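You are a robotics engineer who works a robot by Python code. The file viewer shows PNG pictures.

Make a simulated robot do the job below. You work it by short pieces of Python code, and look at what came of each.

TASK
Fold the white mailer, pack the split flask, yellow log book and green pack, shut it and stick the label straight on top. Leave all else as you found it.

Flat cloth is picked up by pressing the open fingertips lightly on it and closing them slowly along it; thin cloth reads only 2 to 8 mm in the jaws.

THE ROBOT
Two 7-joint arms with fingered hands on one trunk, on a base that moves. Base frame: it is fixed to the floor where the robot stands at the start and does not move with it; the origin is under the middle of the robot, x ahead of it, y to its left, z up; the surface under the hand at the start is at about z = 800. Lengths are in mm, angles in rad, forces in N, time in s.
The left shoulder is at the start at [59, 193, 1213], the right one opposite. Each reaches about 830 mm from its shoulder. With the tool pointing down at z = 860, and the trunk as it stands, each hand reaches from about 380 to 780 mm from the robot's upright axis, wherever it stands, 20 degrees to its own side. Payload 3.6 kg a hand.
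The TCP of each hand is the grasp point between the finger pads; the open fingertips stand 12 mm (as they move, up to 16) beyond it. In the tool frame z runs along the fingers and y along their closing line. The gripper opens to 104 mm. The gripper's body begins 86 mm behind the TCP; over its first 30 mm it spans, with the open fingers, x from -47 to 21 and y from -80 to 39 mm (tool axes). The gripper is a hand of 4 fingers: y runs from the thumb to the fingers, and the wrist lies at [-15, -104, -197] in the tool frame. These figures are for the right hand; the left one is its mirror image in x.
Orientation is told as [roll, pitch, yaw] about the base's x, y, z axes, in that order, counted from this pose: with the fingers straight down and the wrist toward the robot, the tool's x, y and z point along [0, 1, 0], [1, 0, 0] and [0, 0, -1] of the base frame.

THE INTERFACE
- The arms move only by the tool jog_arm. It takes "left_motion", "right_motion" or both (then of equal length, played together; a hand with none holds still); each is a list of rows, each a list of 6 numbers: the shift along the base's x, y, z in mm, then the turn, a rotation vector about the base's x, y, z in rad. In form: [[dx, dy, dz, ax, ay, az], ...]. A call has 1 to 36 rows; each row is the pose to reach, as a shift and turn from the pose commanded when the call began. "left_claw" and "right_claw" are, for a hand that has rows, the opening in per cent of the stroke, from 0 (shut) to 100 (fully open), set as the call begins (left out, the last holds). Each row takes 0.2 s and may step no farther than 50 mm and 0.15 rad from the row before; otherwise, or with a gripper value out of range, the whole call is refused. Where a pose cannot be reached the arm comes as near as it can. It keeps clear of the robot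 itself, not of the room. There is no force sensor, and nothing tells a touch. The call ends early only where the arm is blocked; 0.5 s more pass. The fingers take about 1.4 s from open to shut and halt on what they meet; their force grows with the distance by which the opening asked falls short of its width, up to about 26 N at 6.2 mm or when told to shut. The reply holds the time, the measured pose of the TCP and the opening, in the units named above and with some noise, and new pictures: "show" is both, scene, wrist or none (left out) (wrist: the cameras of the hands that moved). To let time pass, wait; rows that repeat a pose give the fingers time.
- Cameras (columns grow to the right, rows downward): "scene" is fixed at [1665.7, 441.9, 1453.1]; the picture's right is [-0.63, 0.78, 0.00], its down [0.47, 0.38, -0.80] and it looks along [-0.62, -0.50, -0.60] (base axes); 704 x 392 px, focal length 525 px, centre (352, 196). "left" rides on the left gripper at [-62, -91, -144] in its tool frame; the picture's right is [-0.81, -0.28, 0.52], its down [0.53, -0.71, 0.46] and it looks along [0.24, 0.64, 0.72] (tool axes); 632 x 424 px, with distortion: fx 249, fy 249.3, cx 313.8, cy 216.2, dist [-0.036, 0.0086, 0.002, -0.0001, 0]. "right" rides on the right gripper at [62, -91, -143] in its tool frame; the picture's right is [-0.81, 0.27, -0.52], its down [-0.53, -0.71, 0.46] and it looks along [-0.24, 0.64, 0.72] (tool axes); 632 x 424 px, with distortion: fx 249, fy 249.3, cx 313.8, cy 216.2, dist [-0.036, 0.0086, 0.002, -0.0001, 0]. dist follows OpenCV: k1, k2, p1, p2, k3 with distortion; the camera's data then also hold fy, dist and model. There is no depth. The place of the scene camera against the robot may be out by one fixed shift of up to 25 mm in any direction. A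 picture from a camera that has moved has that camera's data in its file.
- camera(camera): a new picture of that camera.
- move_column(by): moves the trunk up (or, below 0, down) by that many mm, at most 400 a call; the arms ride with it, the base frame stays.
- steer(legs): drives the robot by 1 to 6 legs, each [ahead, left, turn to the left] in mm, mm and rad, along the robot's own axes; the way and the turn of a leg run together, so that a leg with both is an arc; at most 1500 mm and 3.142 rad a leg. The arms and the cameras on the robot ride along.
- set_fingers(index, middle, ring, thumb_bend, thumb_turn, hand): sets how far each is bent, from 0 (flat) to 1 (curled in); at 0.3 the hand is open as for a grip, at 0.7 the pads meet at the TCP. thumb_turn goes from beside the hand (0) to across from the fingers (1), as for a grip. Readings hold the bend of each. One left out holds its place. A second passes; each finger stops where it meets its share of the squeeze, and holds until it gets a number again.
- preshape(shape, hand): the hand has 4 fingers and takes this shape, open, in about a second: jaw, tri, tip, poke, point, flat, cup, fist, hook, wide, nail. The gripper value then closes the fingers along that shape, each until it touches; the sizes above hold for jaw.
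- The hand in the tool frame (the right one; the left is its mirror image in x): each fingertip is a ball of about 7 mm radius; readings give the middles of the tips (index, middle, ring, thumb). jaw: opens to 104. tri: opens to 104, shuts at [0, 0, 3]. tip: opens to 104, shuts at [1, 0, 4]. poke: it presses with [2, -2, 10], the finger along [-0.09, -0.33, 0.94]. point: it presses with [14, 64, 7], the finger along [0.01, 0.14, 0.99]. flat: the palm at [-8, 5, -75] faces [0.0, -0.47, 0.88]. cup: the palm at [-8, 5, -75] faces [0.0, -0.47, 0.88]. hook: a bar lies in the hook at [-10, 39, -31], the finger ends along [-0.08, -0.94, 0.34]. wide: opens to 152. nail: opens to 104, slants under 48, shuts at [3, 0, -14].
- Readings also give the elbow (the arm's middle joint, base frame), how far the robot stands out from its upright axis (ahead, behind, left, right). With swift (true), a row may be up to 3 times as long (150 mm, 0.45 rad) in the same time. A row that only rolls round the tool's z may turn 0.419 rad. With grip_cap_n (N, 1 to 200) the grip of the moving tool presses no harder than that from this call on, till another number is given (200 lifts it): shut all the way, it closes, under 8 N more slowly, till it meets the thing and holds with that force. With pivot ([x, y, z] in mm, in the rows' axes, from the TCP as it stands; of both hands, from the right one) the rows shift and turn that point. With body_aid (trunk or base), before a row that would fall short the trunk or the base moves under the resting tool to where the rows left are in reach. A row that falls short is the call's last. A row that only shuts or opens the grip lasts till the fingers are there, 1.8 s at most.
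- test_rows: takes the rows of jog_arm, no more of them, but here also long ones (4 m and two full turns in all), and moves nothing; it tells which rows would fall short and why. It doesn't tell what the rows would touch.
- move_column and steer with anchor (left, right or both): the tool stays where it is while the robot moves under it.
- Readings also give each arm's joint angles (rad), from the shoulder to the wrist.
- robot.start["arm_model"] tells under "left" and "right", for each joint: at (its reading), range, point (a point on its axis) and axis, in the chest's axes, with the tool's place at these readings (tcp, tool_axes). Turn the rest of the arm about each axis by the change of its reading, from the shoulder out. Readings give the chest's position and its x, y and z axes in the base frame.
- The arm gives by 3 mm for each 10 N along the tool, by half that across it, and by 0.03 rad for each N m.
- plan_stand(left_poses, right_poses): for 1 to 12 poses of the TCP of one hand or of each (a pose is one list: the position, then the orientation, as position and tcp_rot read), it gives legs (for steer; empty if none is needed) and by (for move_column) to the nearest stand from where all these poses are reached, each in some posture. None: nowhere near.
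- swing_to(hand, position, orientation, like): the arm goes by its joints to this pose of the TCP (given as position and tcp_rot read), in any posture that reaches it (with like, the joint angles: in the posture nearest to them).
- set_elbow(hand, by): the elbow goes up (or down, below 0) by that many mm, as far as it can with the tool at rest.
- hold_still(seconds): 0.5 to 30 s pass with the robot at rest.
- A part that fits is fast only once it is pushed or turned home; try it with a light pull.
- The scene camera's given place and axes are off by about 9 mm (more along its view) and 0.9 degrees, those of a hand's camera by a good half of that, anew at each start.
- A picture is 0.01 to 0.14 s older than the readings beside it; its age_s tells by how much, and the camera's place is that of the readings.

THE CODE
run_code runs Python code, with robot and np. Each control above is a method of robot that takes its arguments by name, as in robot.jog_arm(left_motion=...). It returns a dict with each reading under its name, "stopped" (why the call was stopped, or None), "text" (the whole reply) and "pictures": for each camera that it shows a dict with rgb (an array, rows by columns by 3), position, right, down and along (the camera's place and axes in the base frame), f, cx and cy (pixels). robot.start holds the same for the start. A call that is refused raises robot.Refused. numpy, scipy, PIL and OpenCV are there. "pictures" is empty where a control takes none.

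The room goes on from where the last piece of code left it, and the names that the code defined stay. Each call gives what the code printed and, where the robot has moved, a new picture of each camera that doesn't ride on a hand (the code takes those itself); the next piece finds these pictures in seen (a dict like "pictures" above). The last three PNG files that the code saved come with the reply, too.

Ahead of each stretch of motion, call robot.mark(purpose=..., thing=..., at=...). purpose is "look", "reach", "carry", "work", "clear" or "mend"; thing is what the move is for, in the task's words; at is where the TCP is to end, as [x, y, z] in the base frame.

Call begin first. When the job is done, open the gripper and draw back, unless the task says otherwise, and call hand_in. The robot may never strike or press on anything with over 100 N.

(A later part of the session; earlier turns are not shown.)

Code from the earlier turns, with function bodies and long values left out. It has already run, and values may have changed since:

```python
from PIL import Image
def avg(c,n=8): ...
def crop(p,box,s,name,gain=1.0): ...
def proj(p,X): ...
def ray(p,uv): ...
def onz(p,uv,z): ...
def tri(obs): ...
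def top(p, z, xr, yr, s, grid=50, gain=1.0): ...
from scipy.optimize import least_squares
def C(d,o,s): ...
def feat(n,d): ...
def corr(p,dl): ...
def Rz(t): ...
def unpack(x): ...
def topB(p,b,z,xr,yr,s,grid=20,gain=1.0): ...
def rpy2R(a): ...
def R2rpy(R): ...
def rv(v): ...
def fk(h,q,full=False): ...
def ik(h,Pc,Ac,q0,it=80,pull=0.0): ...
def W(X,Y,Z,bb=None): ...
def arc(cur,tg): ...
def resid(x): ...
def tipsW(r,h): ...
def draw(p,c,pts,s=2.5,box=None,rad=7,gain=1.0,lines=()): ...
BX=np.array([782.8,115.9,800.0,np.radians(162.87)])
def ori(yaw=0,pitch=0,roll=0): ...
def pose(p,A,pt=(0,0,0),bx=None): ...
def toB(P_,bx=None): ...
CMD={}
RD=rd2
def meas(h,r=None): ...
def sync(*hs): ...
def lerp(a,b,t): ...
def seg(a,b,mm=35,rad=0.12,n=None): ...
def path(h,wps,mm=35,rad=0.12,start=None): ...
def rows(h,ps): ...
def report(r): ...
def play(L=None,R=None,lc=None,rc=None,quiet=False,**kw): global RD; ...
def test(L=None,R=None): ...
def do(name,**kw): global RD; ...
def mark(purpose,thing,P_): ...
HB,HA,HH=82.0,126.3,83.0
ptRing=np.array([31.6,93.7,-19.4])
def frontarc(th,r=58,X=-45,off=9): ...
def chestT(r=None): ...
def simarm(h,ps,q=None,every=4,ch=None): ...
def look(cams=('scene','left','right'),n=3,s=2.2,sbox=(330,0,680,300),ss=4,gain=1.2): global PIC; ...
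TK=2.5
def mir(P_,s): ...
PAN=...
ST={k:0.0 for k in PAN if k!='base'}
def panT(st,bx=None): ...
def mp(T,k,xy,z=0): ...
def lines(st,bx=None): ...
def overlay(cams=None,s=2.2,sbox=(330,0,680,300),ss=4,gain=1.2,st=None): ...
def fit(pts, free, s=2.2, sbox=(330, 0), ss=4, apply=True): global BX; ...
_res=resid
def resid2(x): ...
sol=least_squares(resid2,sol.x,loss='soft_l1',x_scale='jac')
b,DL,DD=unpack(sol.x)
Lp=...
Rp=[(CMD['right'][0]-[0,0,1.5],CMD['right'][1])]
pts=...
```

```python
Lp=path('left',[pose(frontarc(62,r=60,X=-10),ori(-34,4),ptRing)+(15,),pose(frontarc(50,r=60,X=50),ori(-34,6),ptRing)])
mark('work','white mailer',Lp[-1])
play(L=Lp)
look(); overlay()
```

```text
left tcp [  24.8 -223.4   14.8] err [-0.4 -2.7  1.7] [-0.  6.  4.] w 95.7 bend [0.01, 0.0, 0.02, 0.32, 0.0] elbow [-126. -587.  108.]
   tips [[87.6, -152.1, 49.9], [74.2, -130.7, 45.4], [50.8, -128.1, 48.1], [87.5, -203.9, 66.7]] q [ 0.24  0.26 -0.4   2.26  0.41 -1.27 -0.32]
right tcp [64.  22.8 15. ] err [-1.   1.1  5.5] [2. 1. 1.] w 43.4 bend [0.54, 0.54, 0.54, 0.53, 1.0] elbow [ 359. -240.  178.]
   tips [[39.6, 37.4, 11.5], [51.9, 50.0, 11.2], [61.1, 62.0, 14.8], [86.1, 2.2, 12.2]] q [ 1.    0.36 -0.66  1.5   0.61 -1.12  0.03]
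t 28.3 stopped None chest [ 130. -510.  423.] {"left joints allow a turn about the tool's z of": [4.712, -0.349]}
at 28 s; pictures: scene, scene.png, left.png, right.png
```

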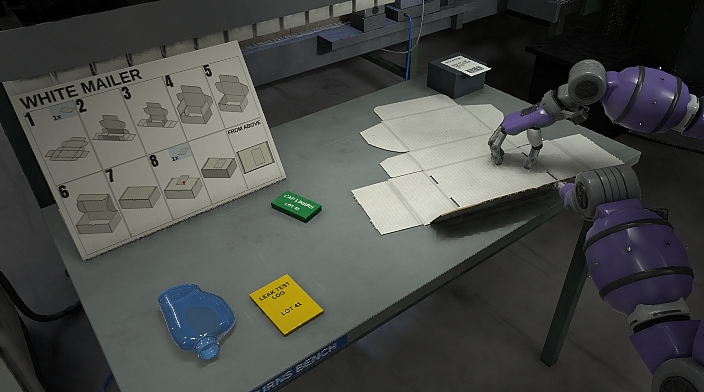

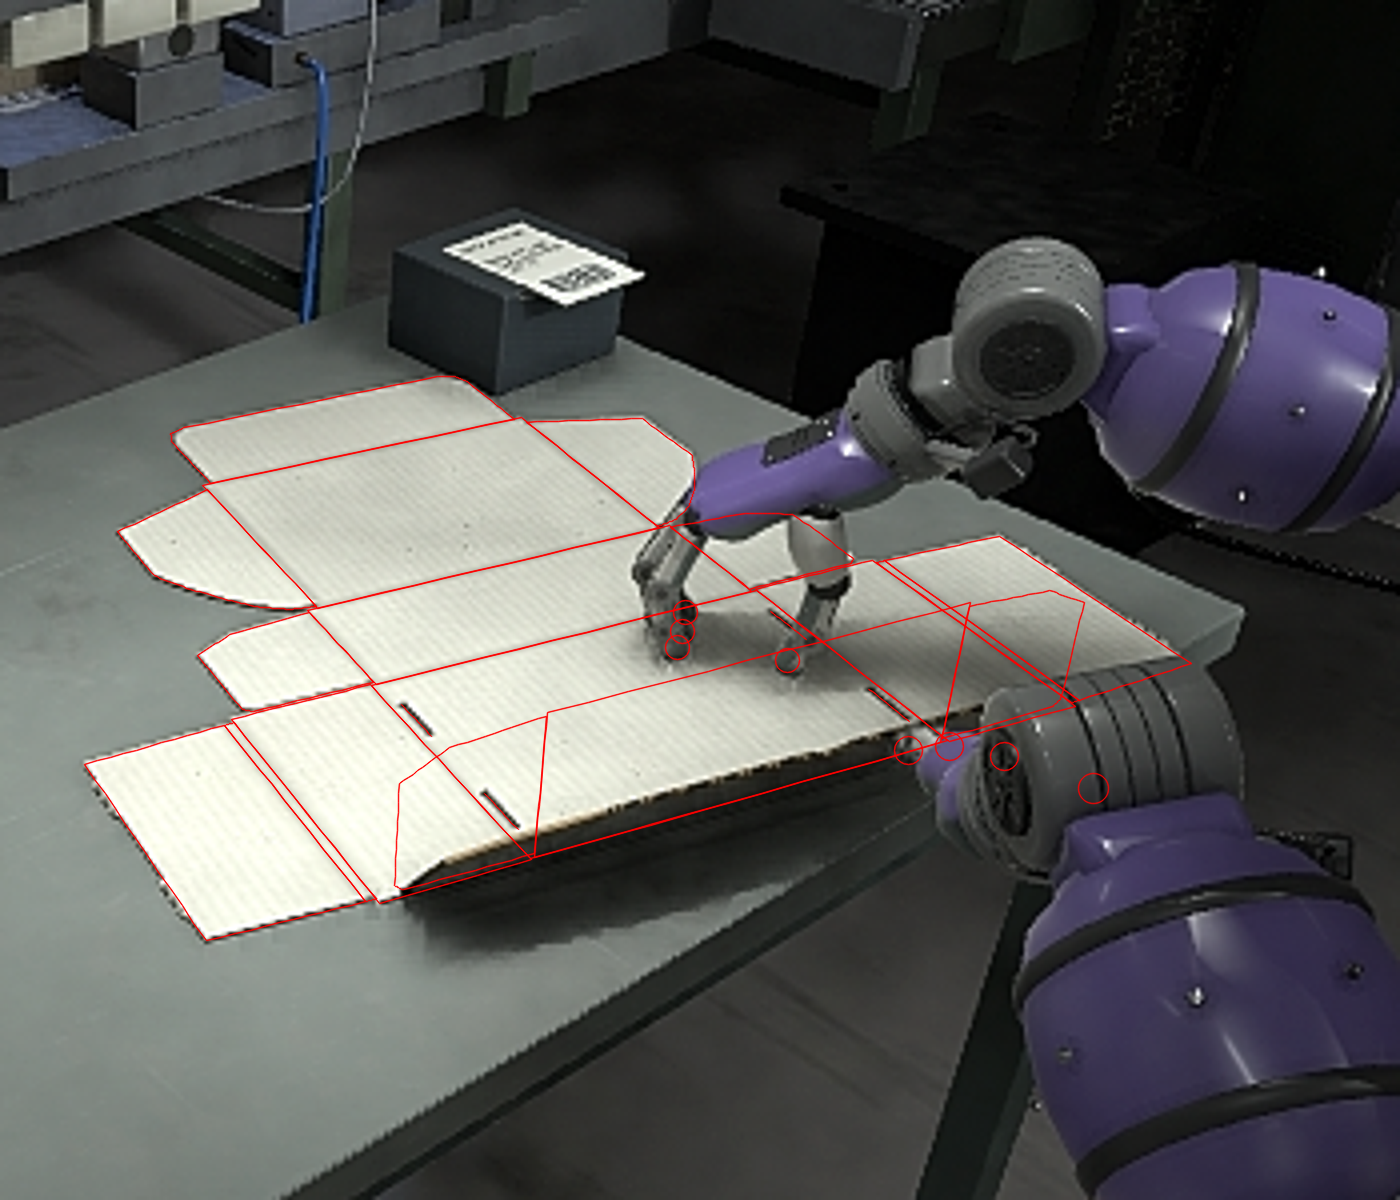

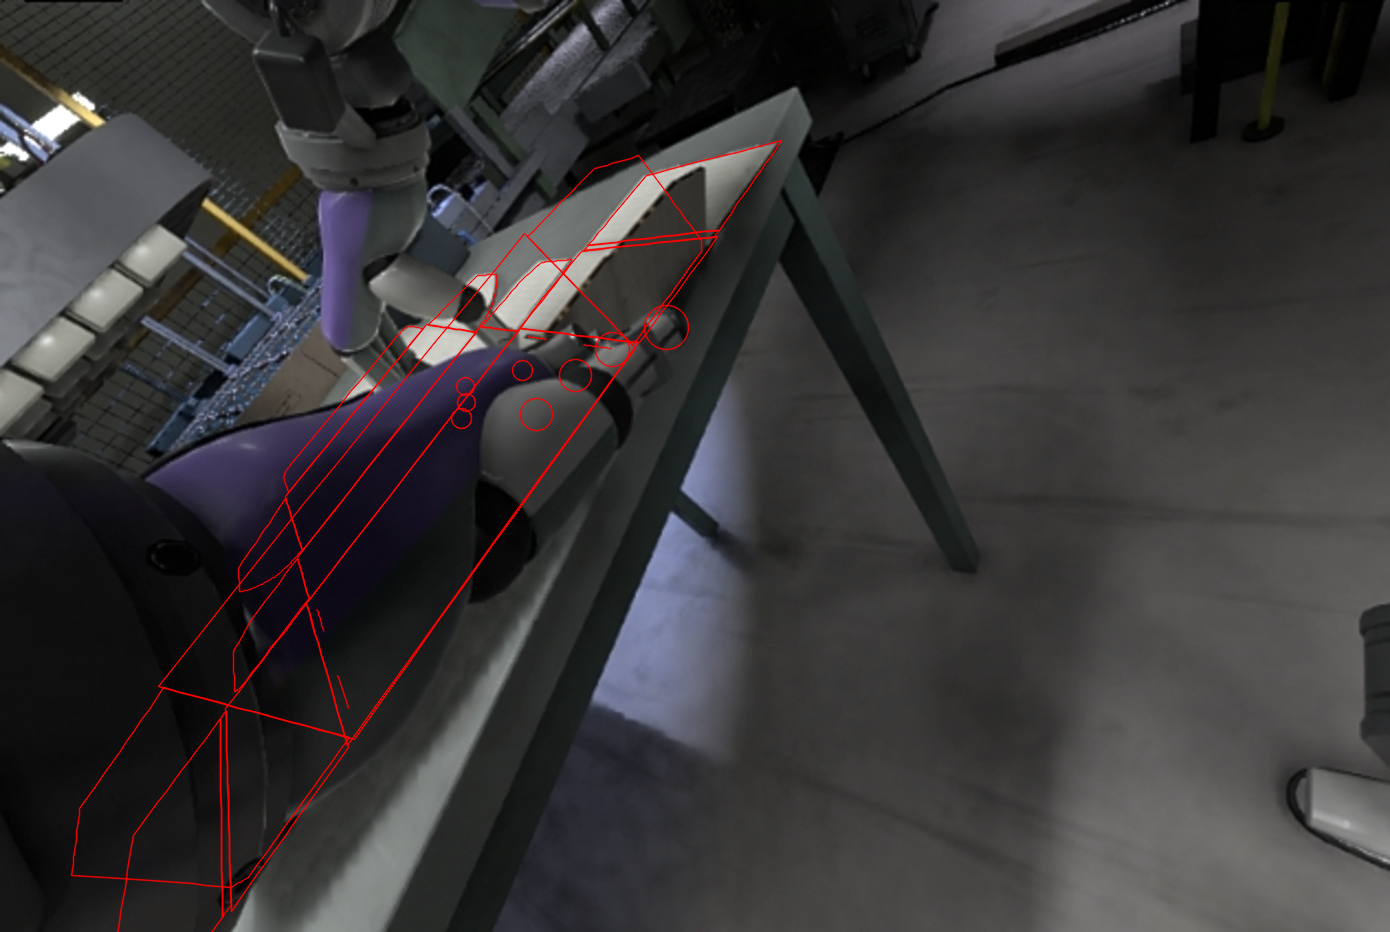

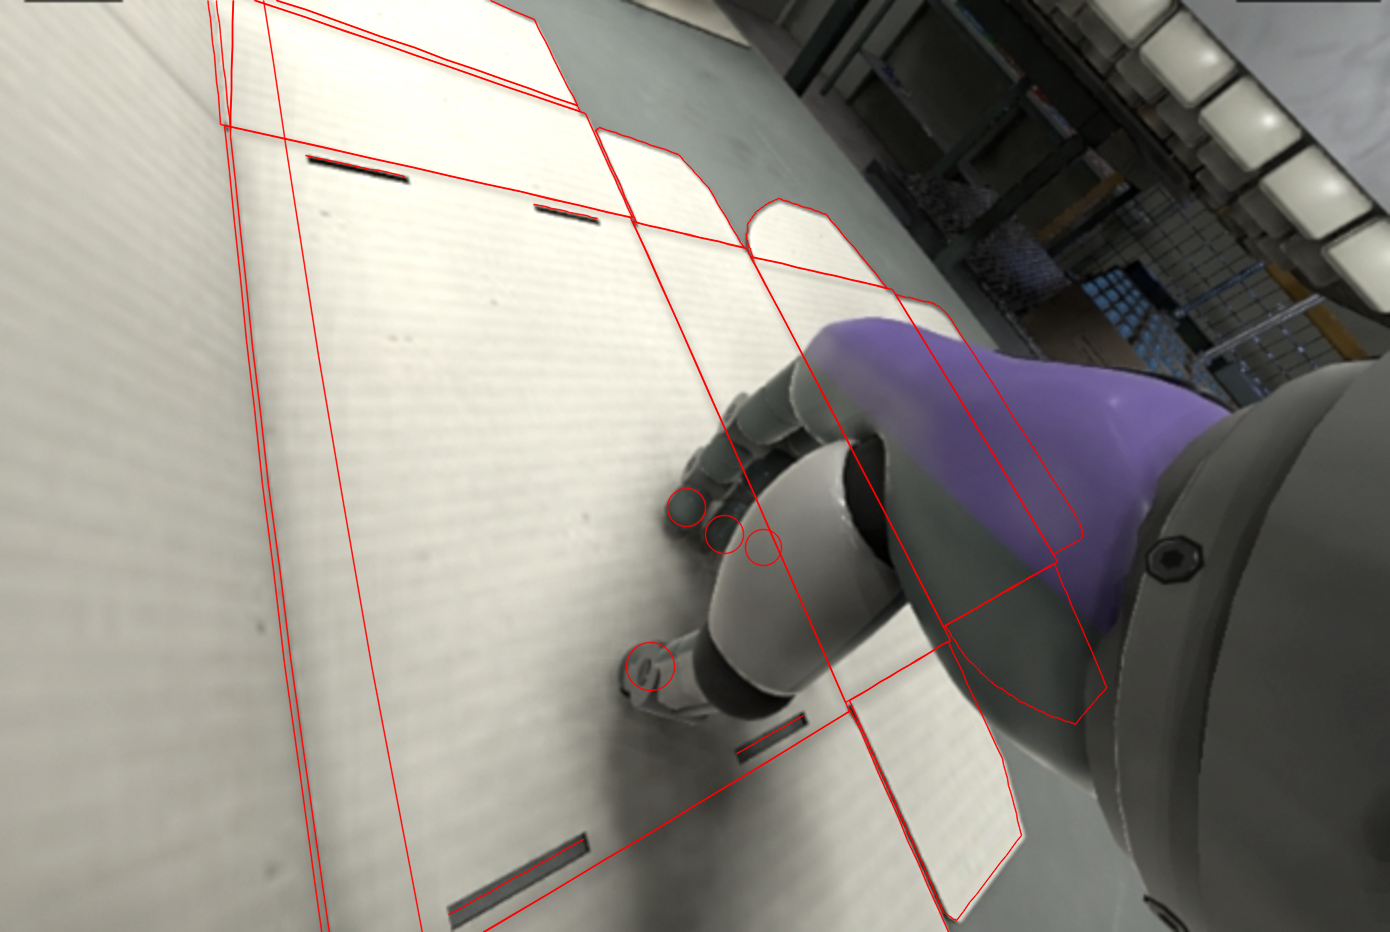

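```python
ST['F']=55
fit([('scene','EFl',(-175.1,-159.5),(445,860)),('scene','EFl',(-200.8,-146.8),(402,887)),('left','EFr',(200.8,-146.8),(703,168)),('left','EFr',(175.1,-159.5),(680,182))],['F'])
q=corr(PIC['scene'],DL['scene'])
Image.fromarray(draw(PIC['scene'],'scene',tipsW(RD,'left'),14,(530,160,600,210),gain=1.6)).save('a.png')
crop(PIC['left'],(220,60,360,200),8,'b.png',2.0)
```

```text
{'F': 50.2} res [16.3 12.5  3.9  0.7]
at 28 s; pictures: a.png, b.png
```

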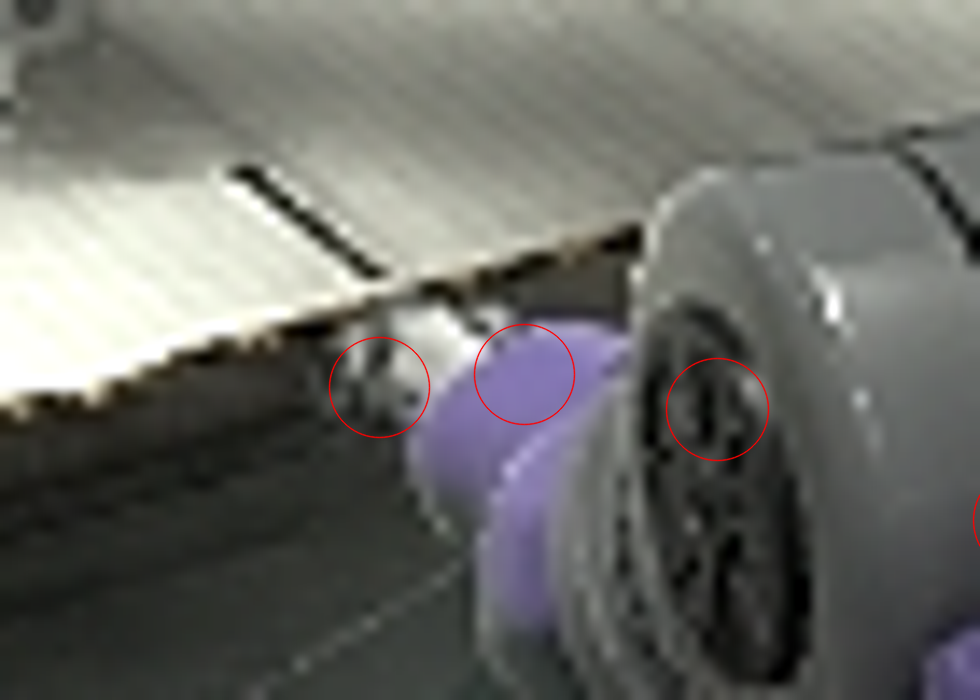

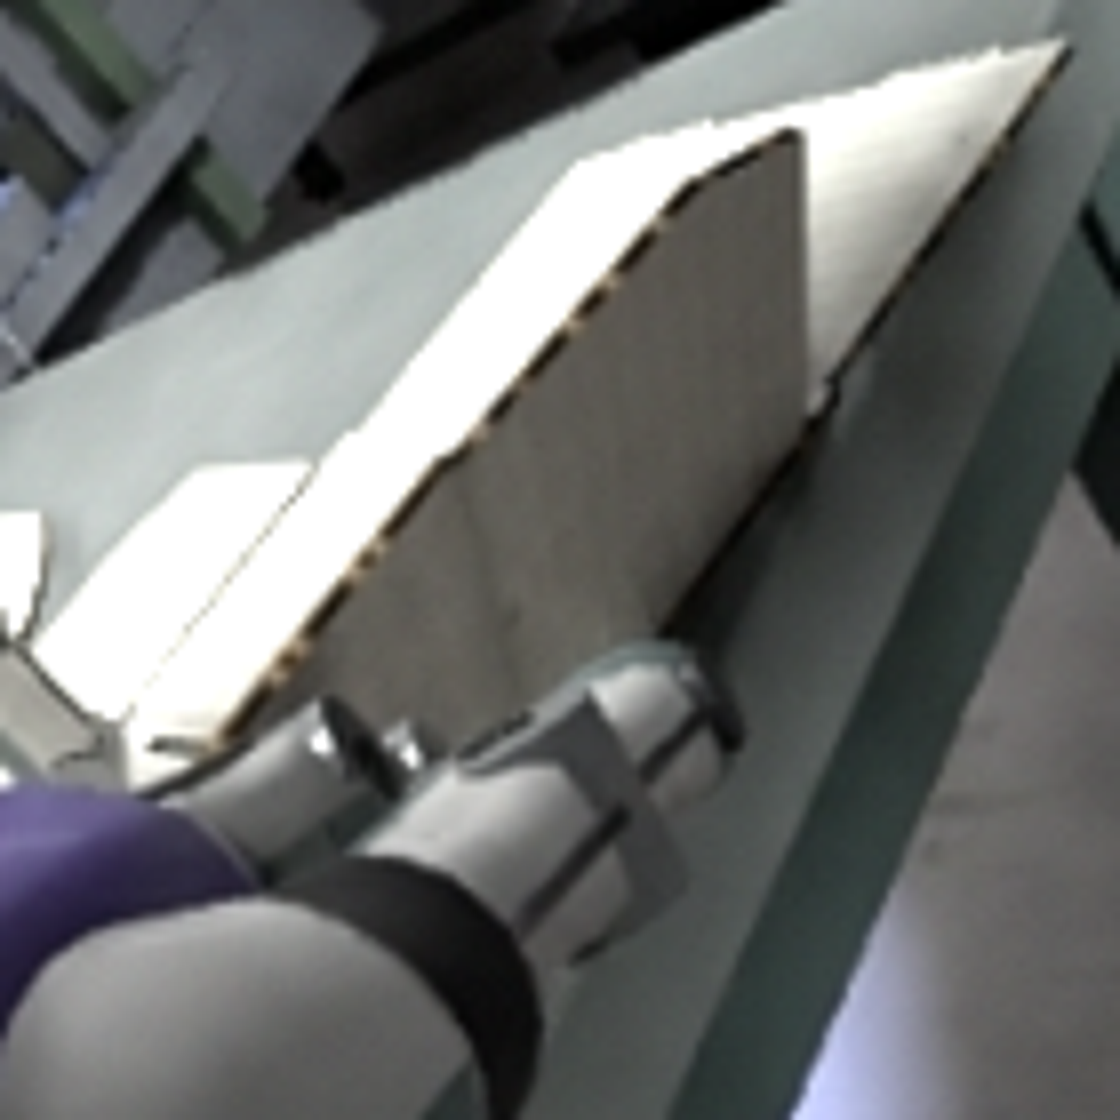

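```python
ST['F']=54
overlay(['scene','left'],sbox=(400,150,640,260),ss=7,gain=1.5)
```

```text
at 28 s; pictures: scene.png, left.png
```

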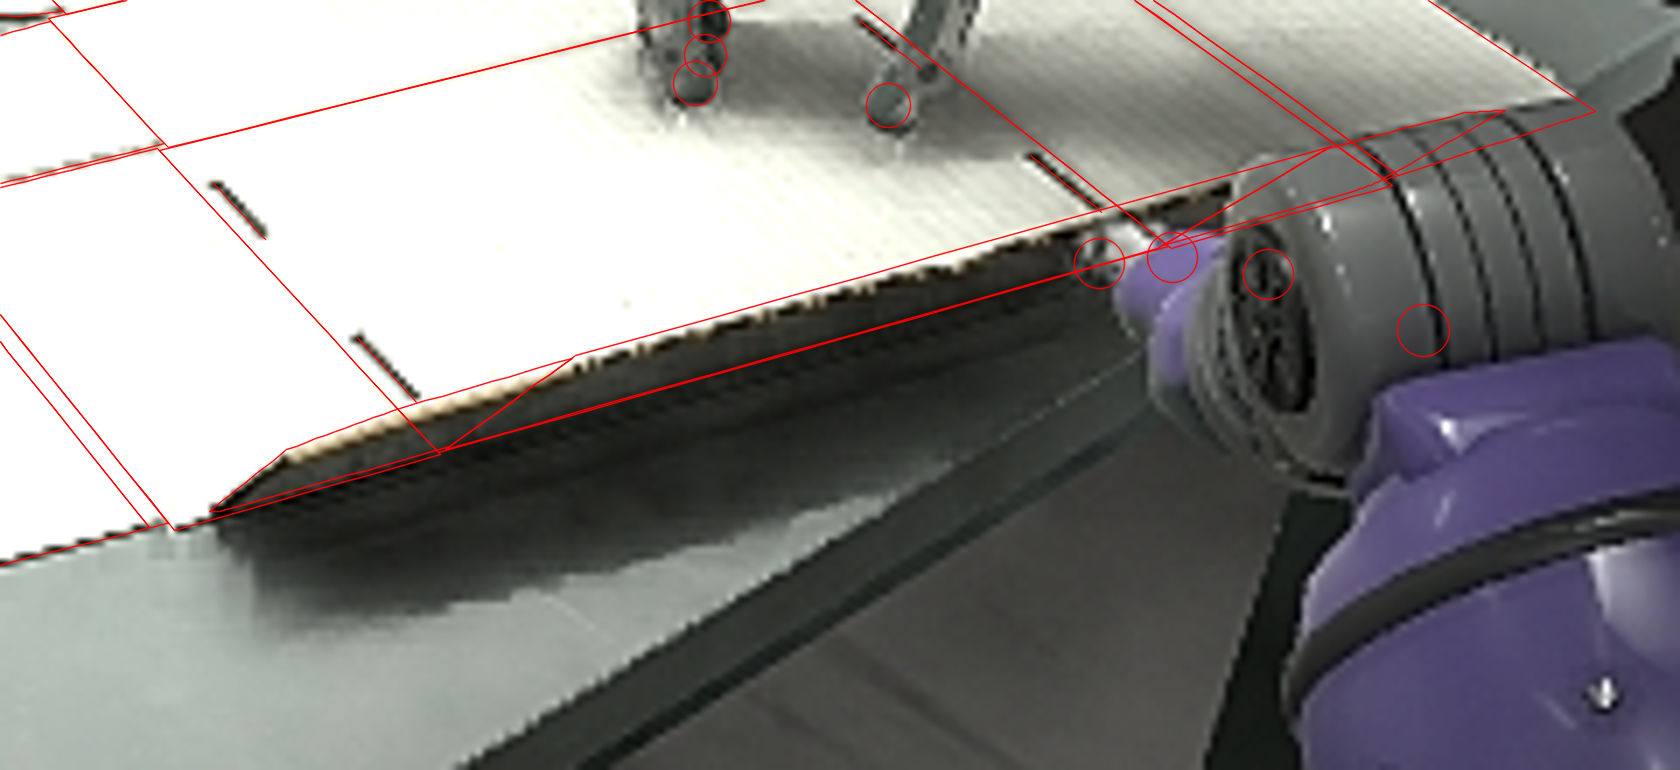

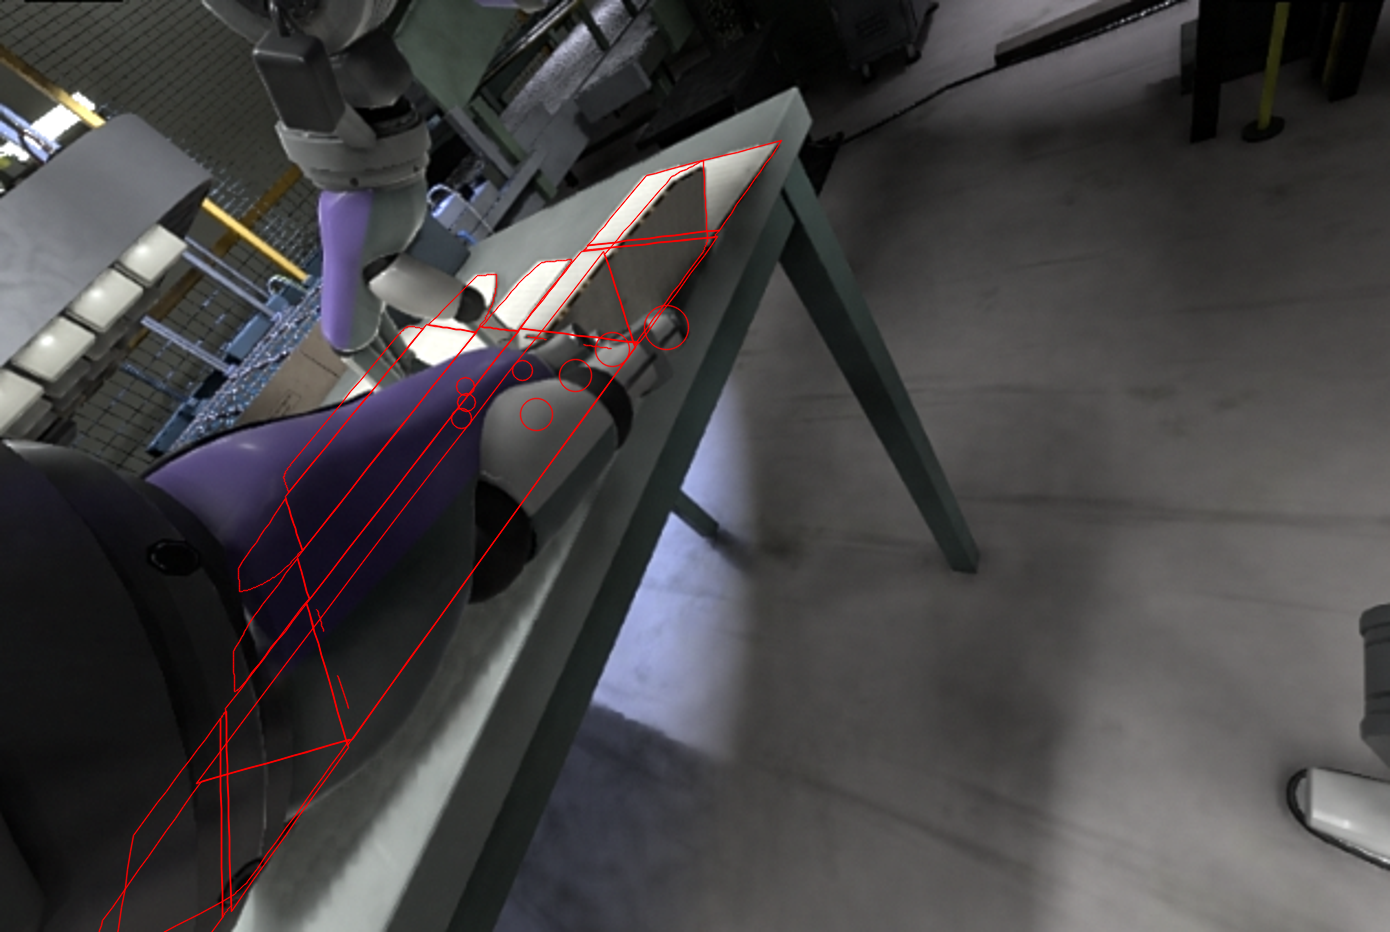

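```python
Lp=path('left',[pose(frontarc(22,r=60,X=10),ori(-34,12),ptRing)+(12,)])
p0=toB(CMD['right'][0])
Rp=[CMD['right']]*2+path('right',[pose(p0+[0,0,22],ori(45))+(12,),pose([25,45,40],ori(80)),pose([20,48,20],ori(80))+(12,)])
test(L=Lp,R=Rp)
mark('reach','white mailer',Rp[-1])
play(L=Lp,R=Rp[:4],quiet=True)
Rp=Rp[4:]+path('right',[pose([20,48,9],ori(80))+(5,)],start=Rp[-1])
play(R=Rp,rc=100)
ST['F']=45
look(); overlay()
```

```text
test: every row is in reach
left fingertips at the last pose, as now bent (base frame): [[818.0, 255.0, 821.0], [818.0, 229.0, 818.0], [838.0, 216.0, 819.0], [844.0, 301.0, 834.0]]
right fingertips at the last pose, as now bent (base frame): [[762.0, 44.0, 816.0], [752.0, 30.0, 816.0], [742.0, 17.0, 820.0], [714.0, 76.0, 817.0]]
left tcp [ -13.7 -232.   -22.4] err [-0.9 -0.6 -0.1] [-4.  2. -2.] w 95.7 bend [0.01, 0.0, 0.0, 0.32, 0.0] elbow [-150. -627.  128.]
   tips [[47.0, -164.4, 22.4], [34.0, -142.6, 18.9], [10.6, -138.3, 20.6], [45.7, -217.4, 34.7]] q [ 0.12  0.39 -0.28  2.17  0.64 -0.97 -0.49]
right tcp [19.1 49.2 13.1] err [-0.9  1.2  4.1] [ 8. 12.  3.] w 95.9 bend [0.31, 0.31, 0.3, 0.35, 0.97] elbow [ 290. -190.  225.]
   tips [[-37.7, 53.3, 11.1], [-36.3, 68.8, 10.9], [-35.7, 87.0, 13.1], [77.7, 39.4, 11.4]] q [ 1.26  0.21 -0.7   0.97  1.1  -1.12 -0.83]
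t 32.4 stopped None chest [ 131. -509.  421.] {"right joints allow a turn about the tool's z of": [2.443, -0.349]}
at 36 s; pictures: scene, scene.png, left.png, right.png
```

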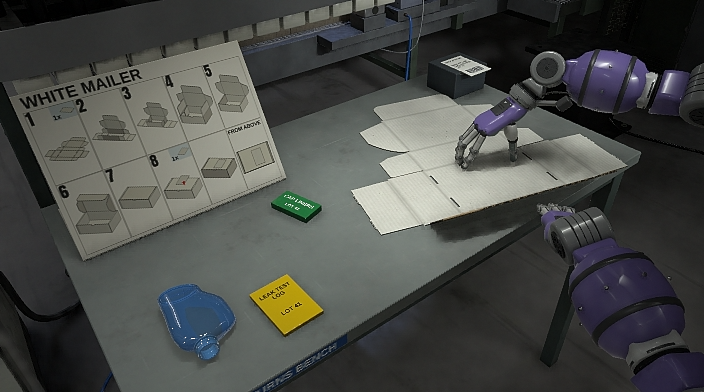

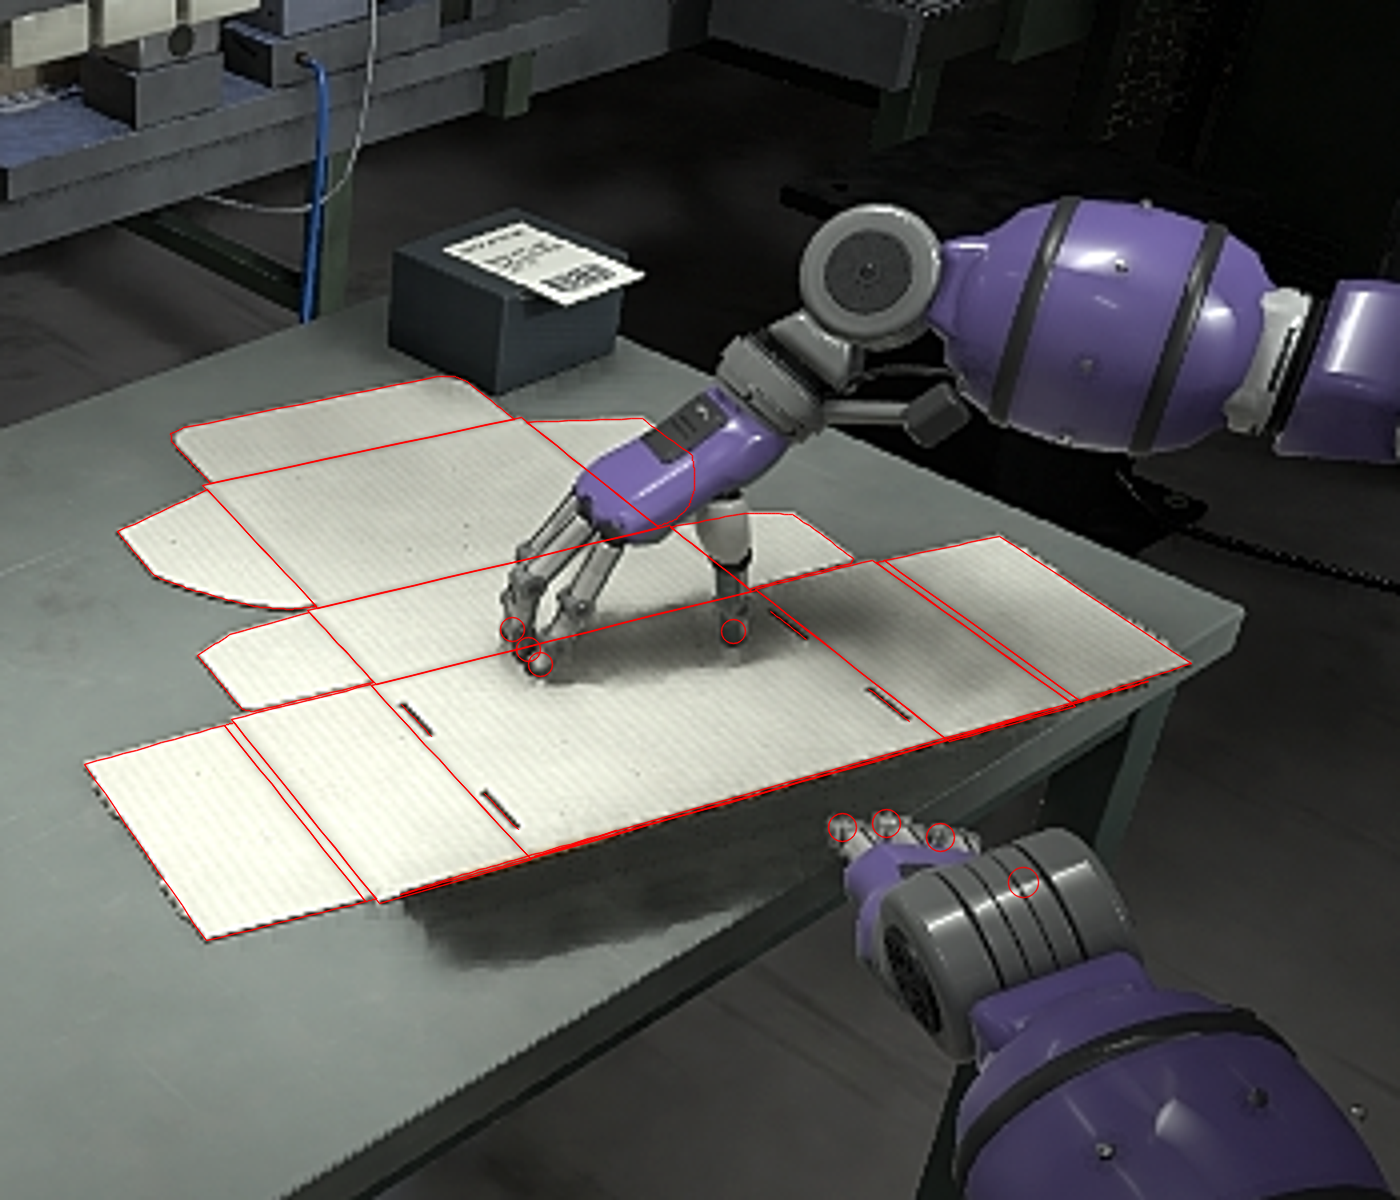

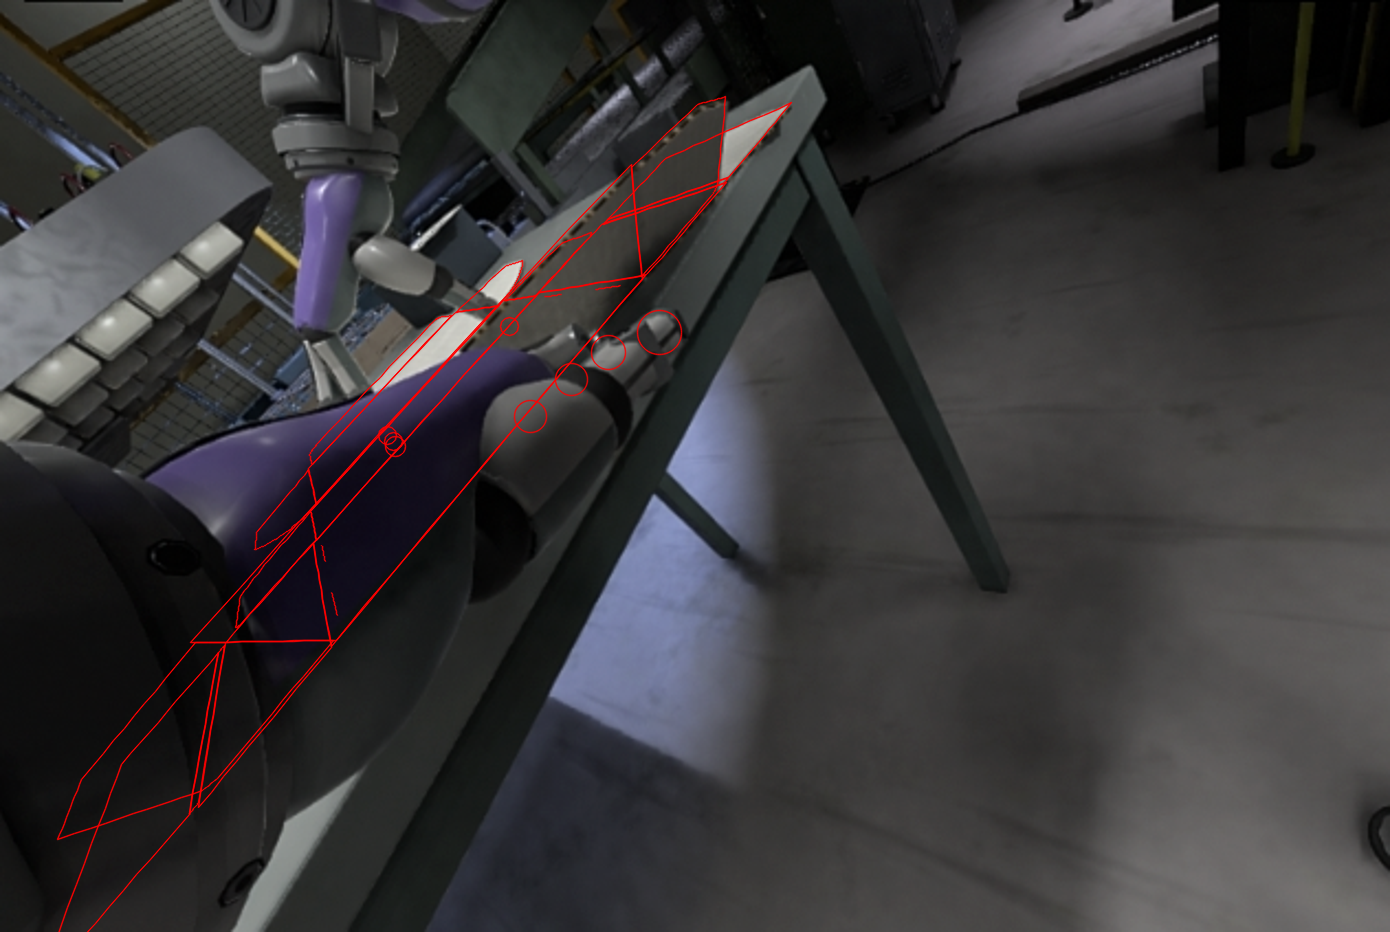

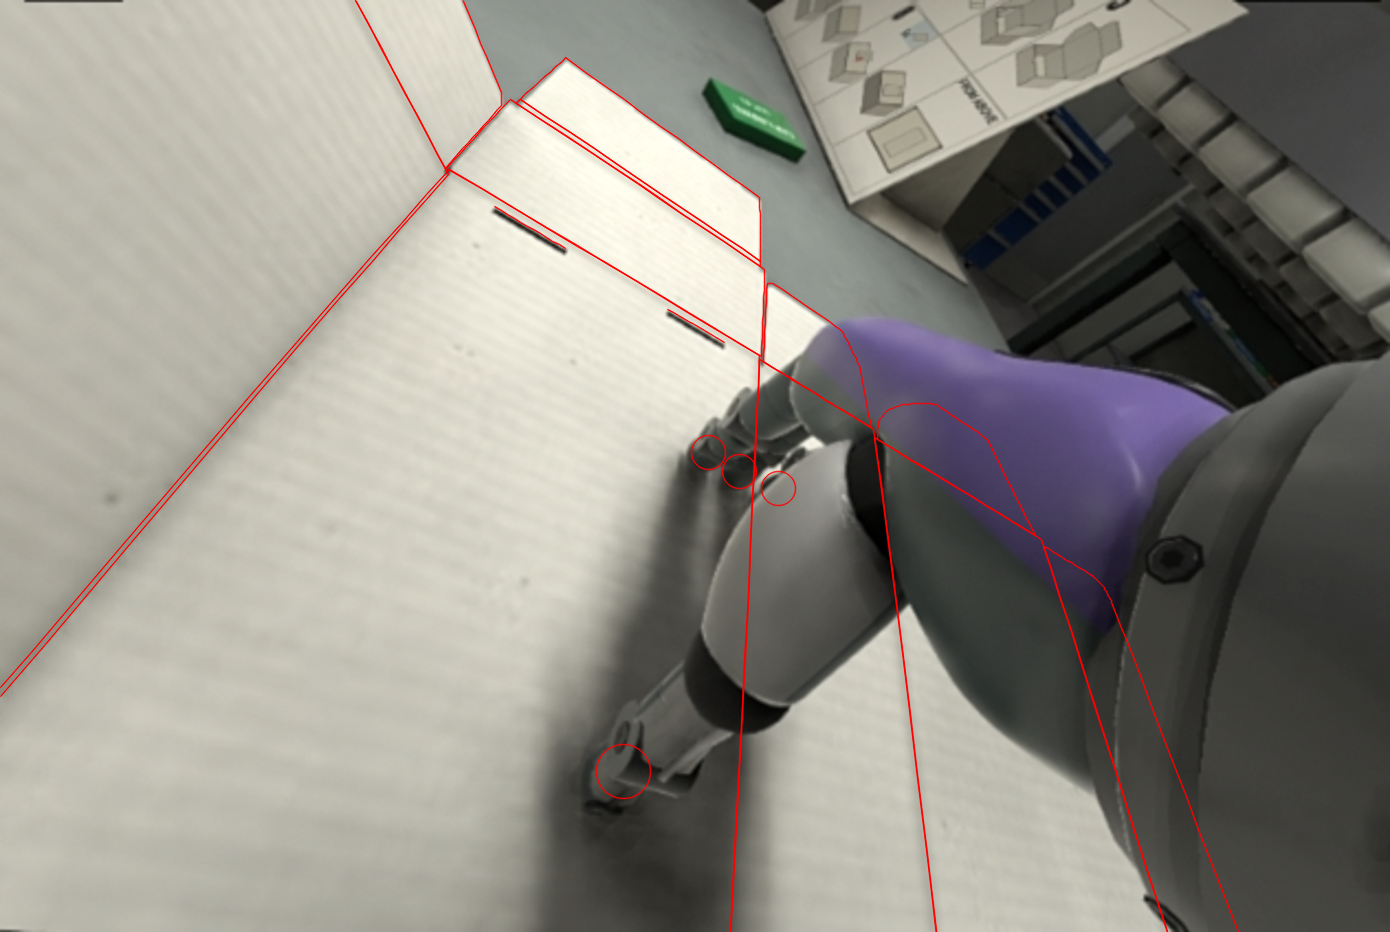

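```python
Lp=path('left',[pose(frontarc(40,r=60,X=5),ori(-34,10),ptRing)],mm=15)+[pose(frontarc(th,r=60,X=5),ori(-34,10-12*(th-40)/110),ptRing) for th in range(50,151,10)]
mark('work','white mailer',Lp[-1])
play(L=Lp,R=[(CMD['right'][0]-[0,0,2],CMD['right'][1])])
ST['F']=150
look(); overlay()
```

```text
left tcp [ -22.9 -131.7   25.4] err [-1.4 -1.3  1.7] [15. -6. -7.] w 95.7 bend [0.01, 0.0, 0.0, 0.32, 0.0] elbow [-152. -470.  120.]
   tips [[42.6, -58.2, 49.0], [29.7, -38.3, 43.5], [6.2, -27.7, 53.8], [43.2, -108.0, 70.9]] q [ 0.63  0.26 -0.4   1.95  0.55 -1.44 -0.31]
right tcp [17.2 49.9 12.4] err [-2.8  1.9  5.4] [15. 16. -5.] w 95.9 bend [0.31, 0.29, 0.3, 0.35, 0.97] elbow [ 290. -190.  225.]
   tips [[-39.5, 54.4, 10.7], [-39.7, 71.4, 9.5], [-37.3, 88.0, 12.8], [71.2, 39.4, 9.3]] q [ 1.26  0.21 -0.7   0.96  1.09 -1.1  -0.83]
t 39.0 stopped None chest [ 129. -509.  421.] {"left joints allow a turn about the tool's z of": [3.316, -1.396], "right joints allow a turn about the tool's z of": [2.269, -0.349]}
at 42 s; pictures: scene, scene.png, left.png, right.png
```

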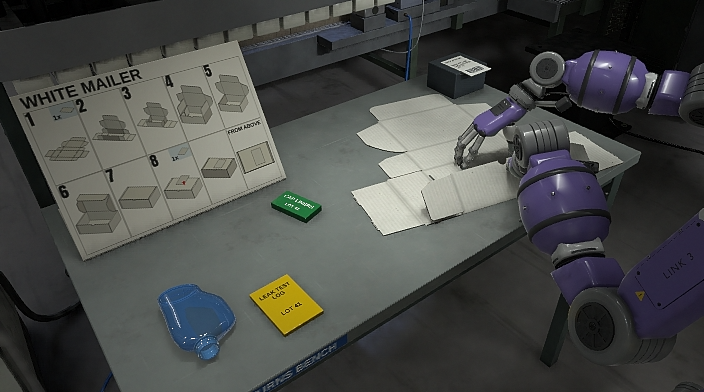

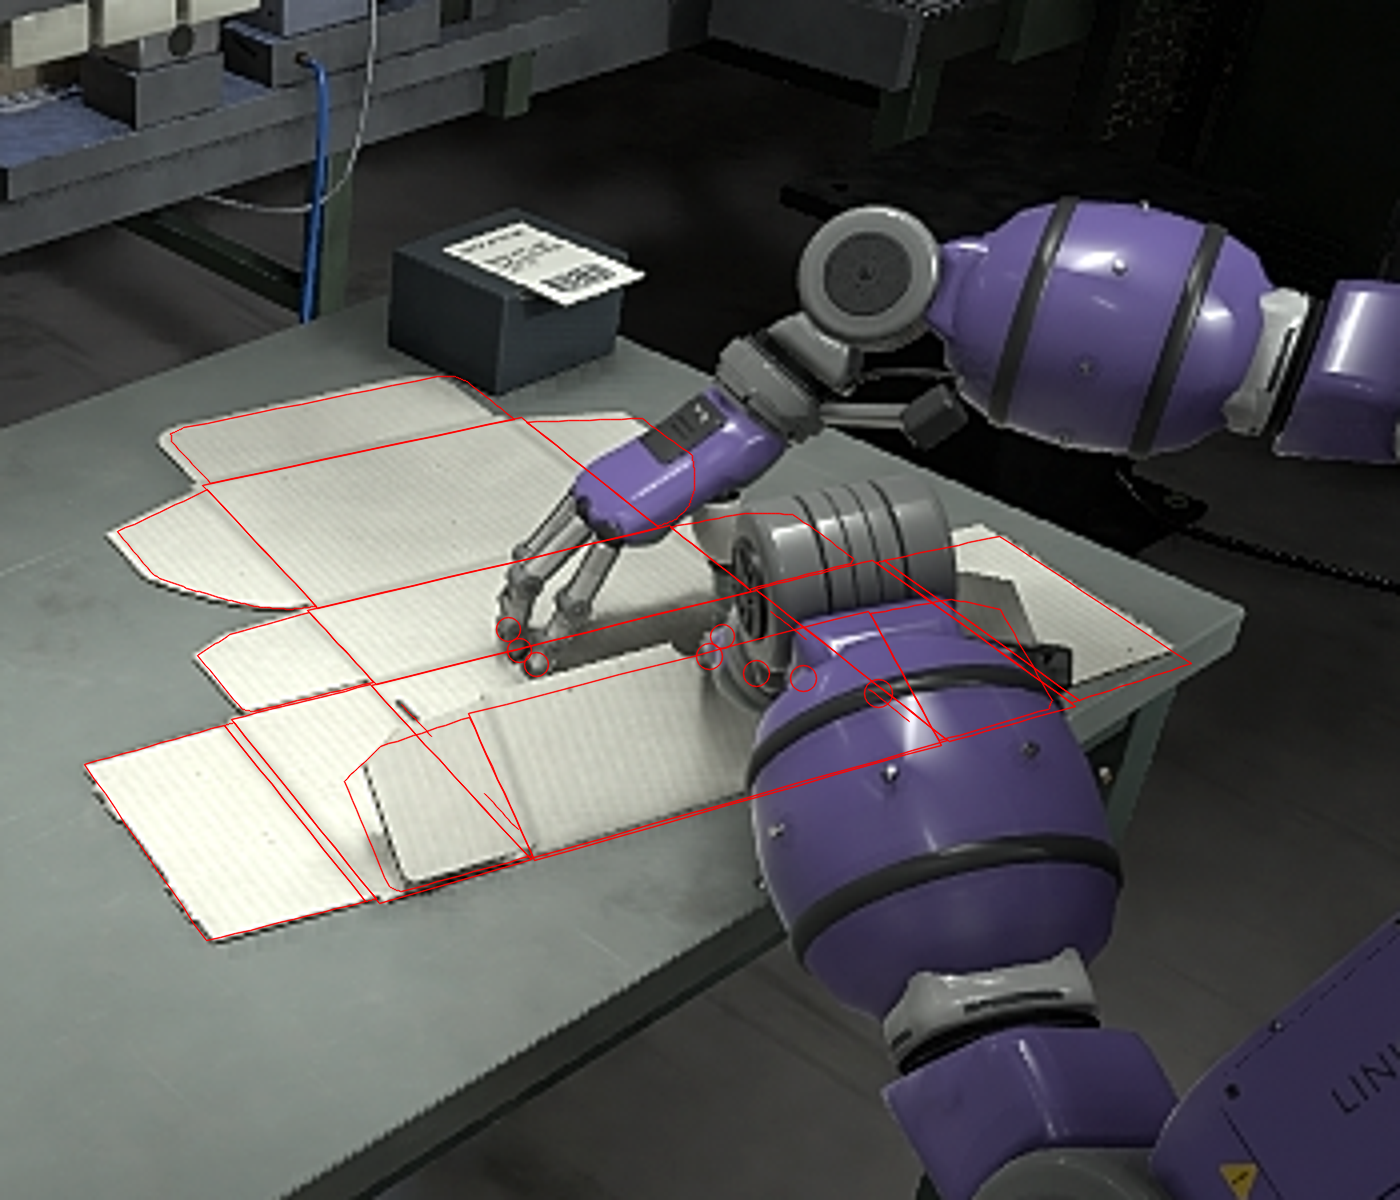

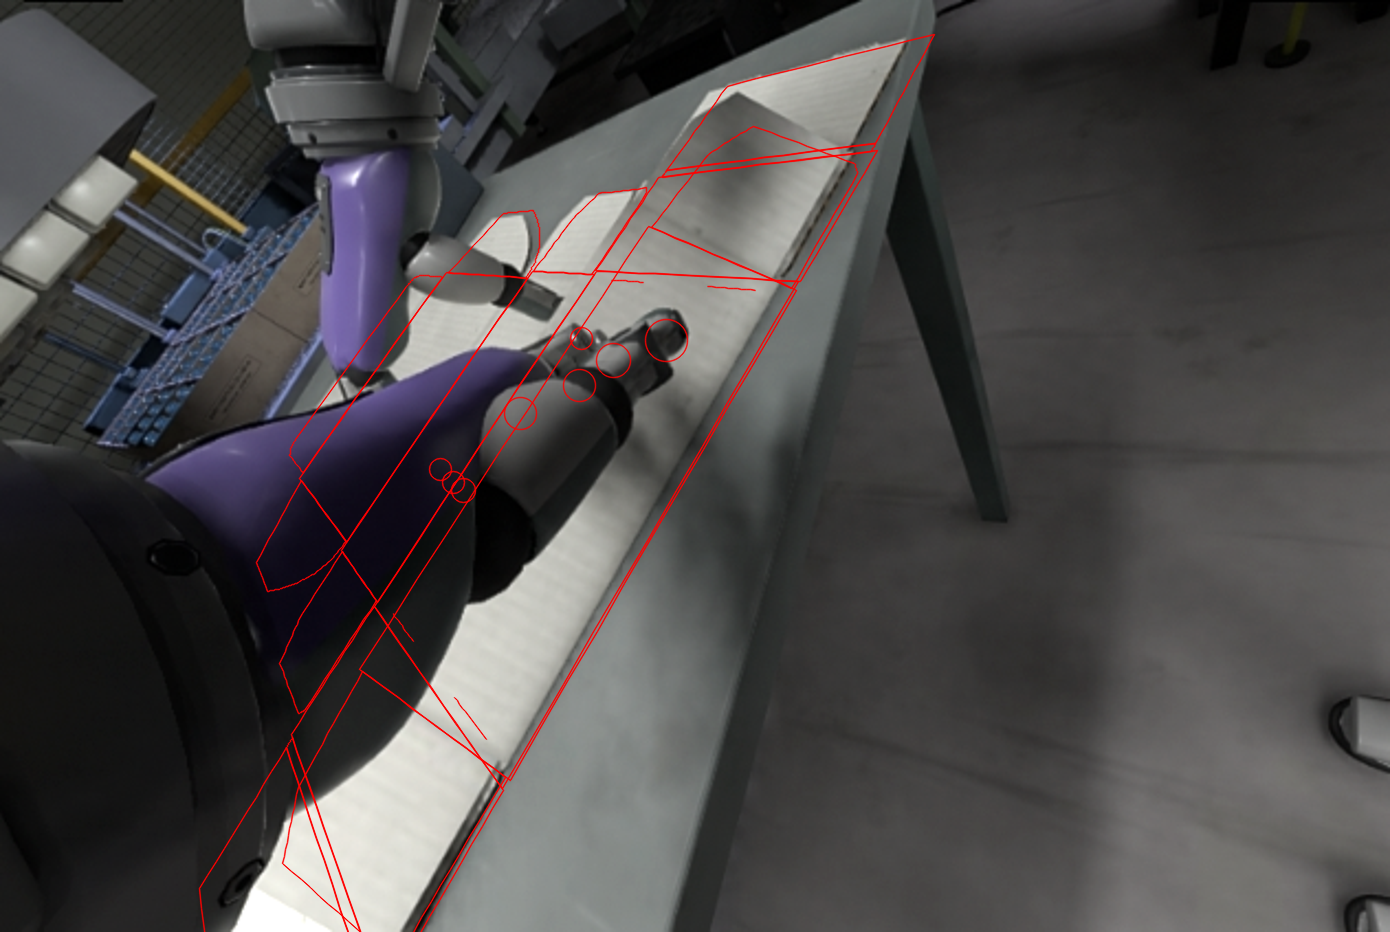

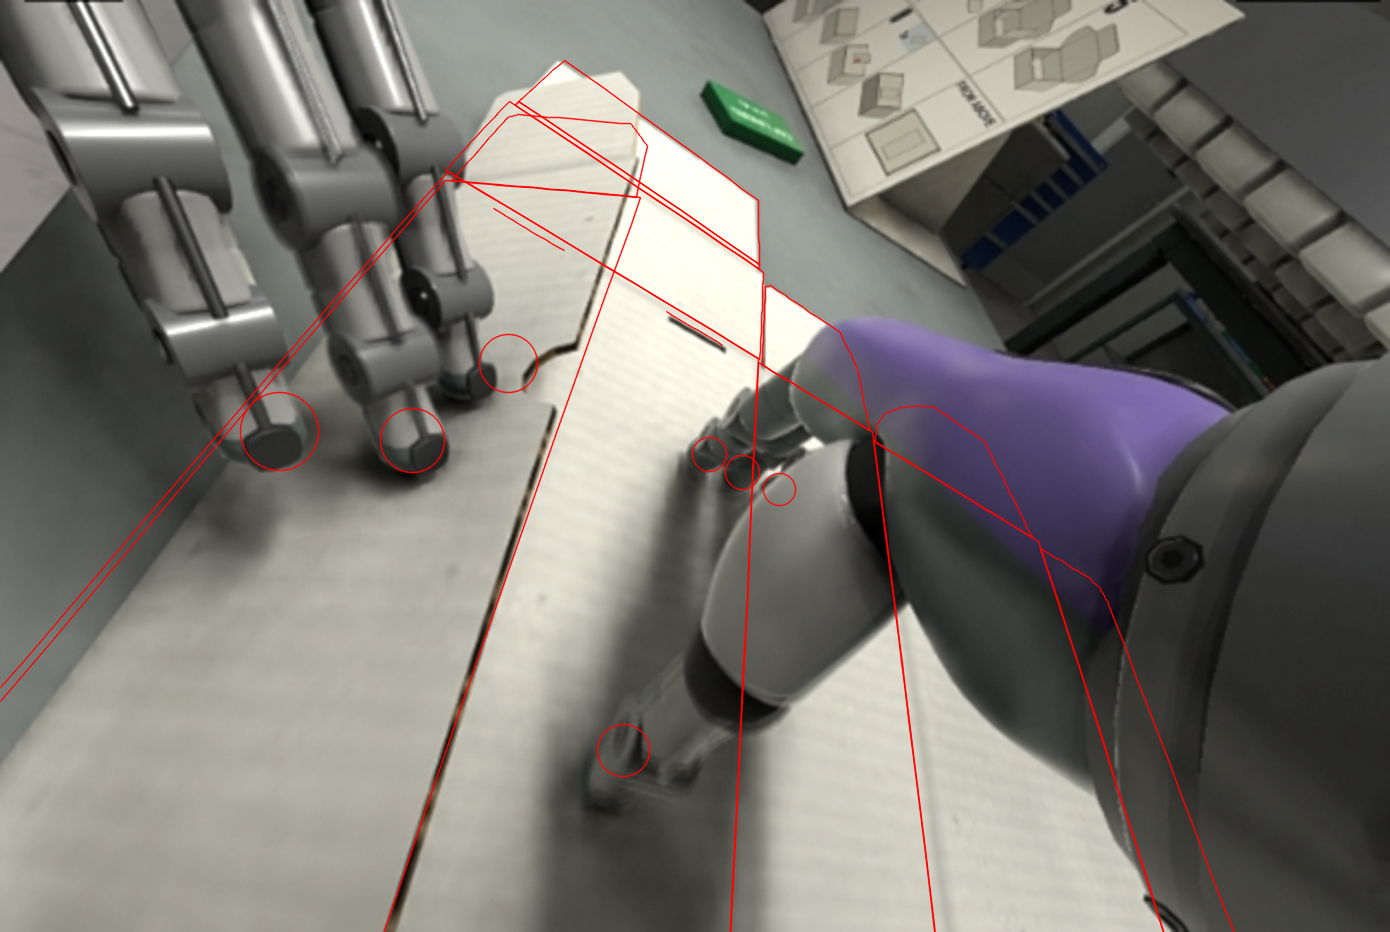

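```python
Lp=[pose(frontarc(th,r=60,X=5),ori(-34,10-12*(th-40)/110),ptRing) for th in range(135,59,-15)]
Lp+=path('left',[pose([-10,-135,75],ori(-30,5),ptRing)],start=Lp[-1])
mark('clear','white mailer',Lp[-1])
play(L=Lp)
ST['F']=85
look(); overlay()
```

```text
left tcp [ -31.2 -231.6   45.7] err [-2.8 -1.4 -1.8] [4. 2. 7.] w 95.7 bend [0.01, 0.0, 0.01, 0.32, 0.0] elbow [-156. -591.  119.]
   tips [[26.4, -155.6, 79.8], [11.3, -136.7, 74.8], [-13.5, -135.2, 75.5], [30.1, -207.1, 97.1]] q [ 0.24  0.37 -0.26  2.38  0.53 -1.36 -0.24]
right tcp [18.4 49.1 13.5] err [-1.6  1.1  6.5] [10. 20.  2.] w 94.4 bend [0.31, 0.3, 0.3, 0.37, 0.98] elbow [ 290. -190.  225.]
   tips [[-38.4, 53.2, 12.0], [-38.2, 69.9, 11.0], [-36.3, 86.9, 13.9], [75.6, 37.7, 11.0]] q [ 1.26  0.21 -0.7   0.97  1.1  -1.11 -0.83]
t 44.5 stopped None chest [ 129. -509.  422.] {"left joints allow a turn about the tool's z of": [4.712, -0.698]}
at 48 s; pictures: scene, scene.png, left.png, right.png
```

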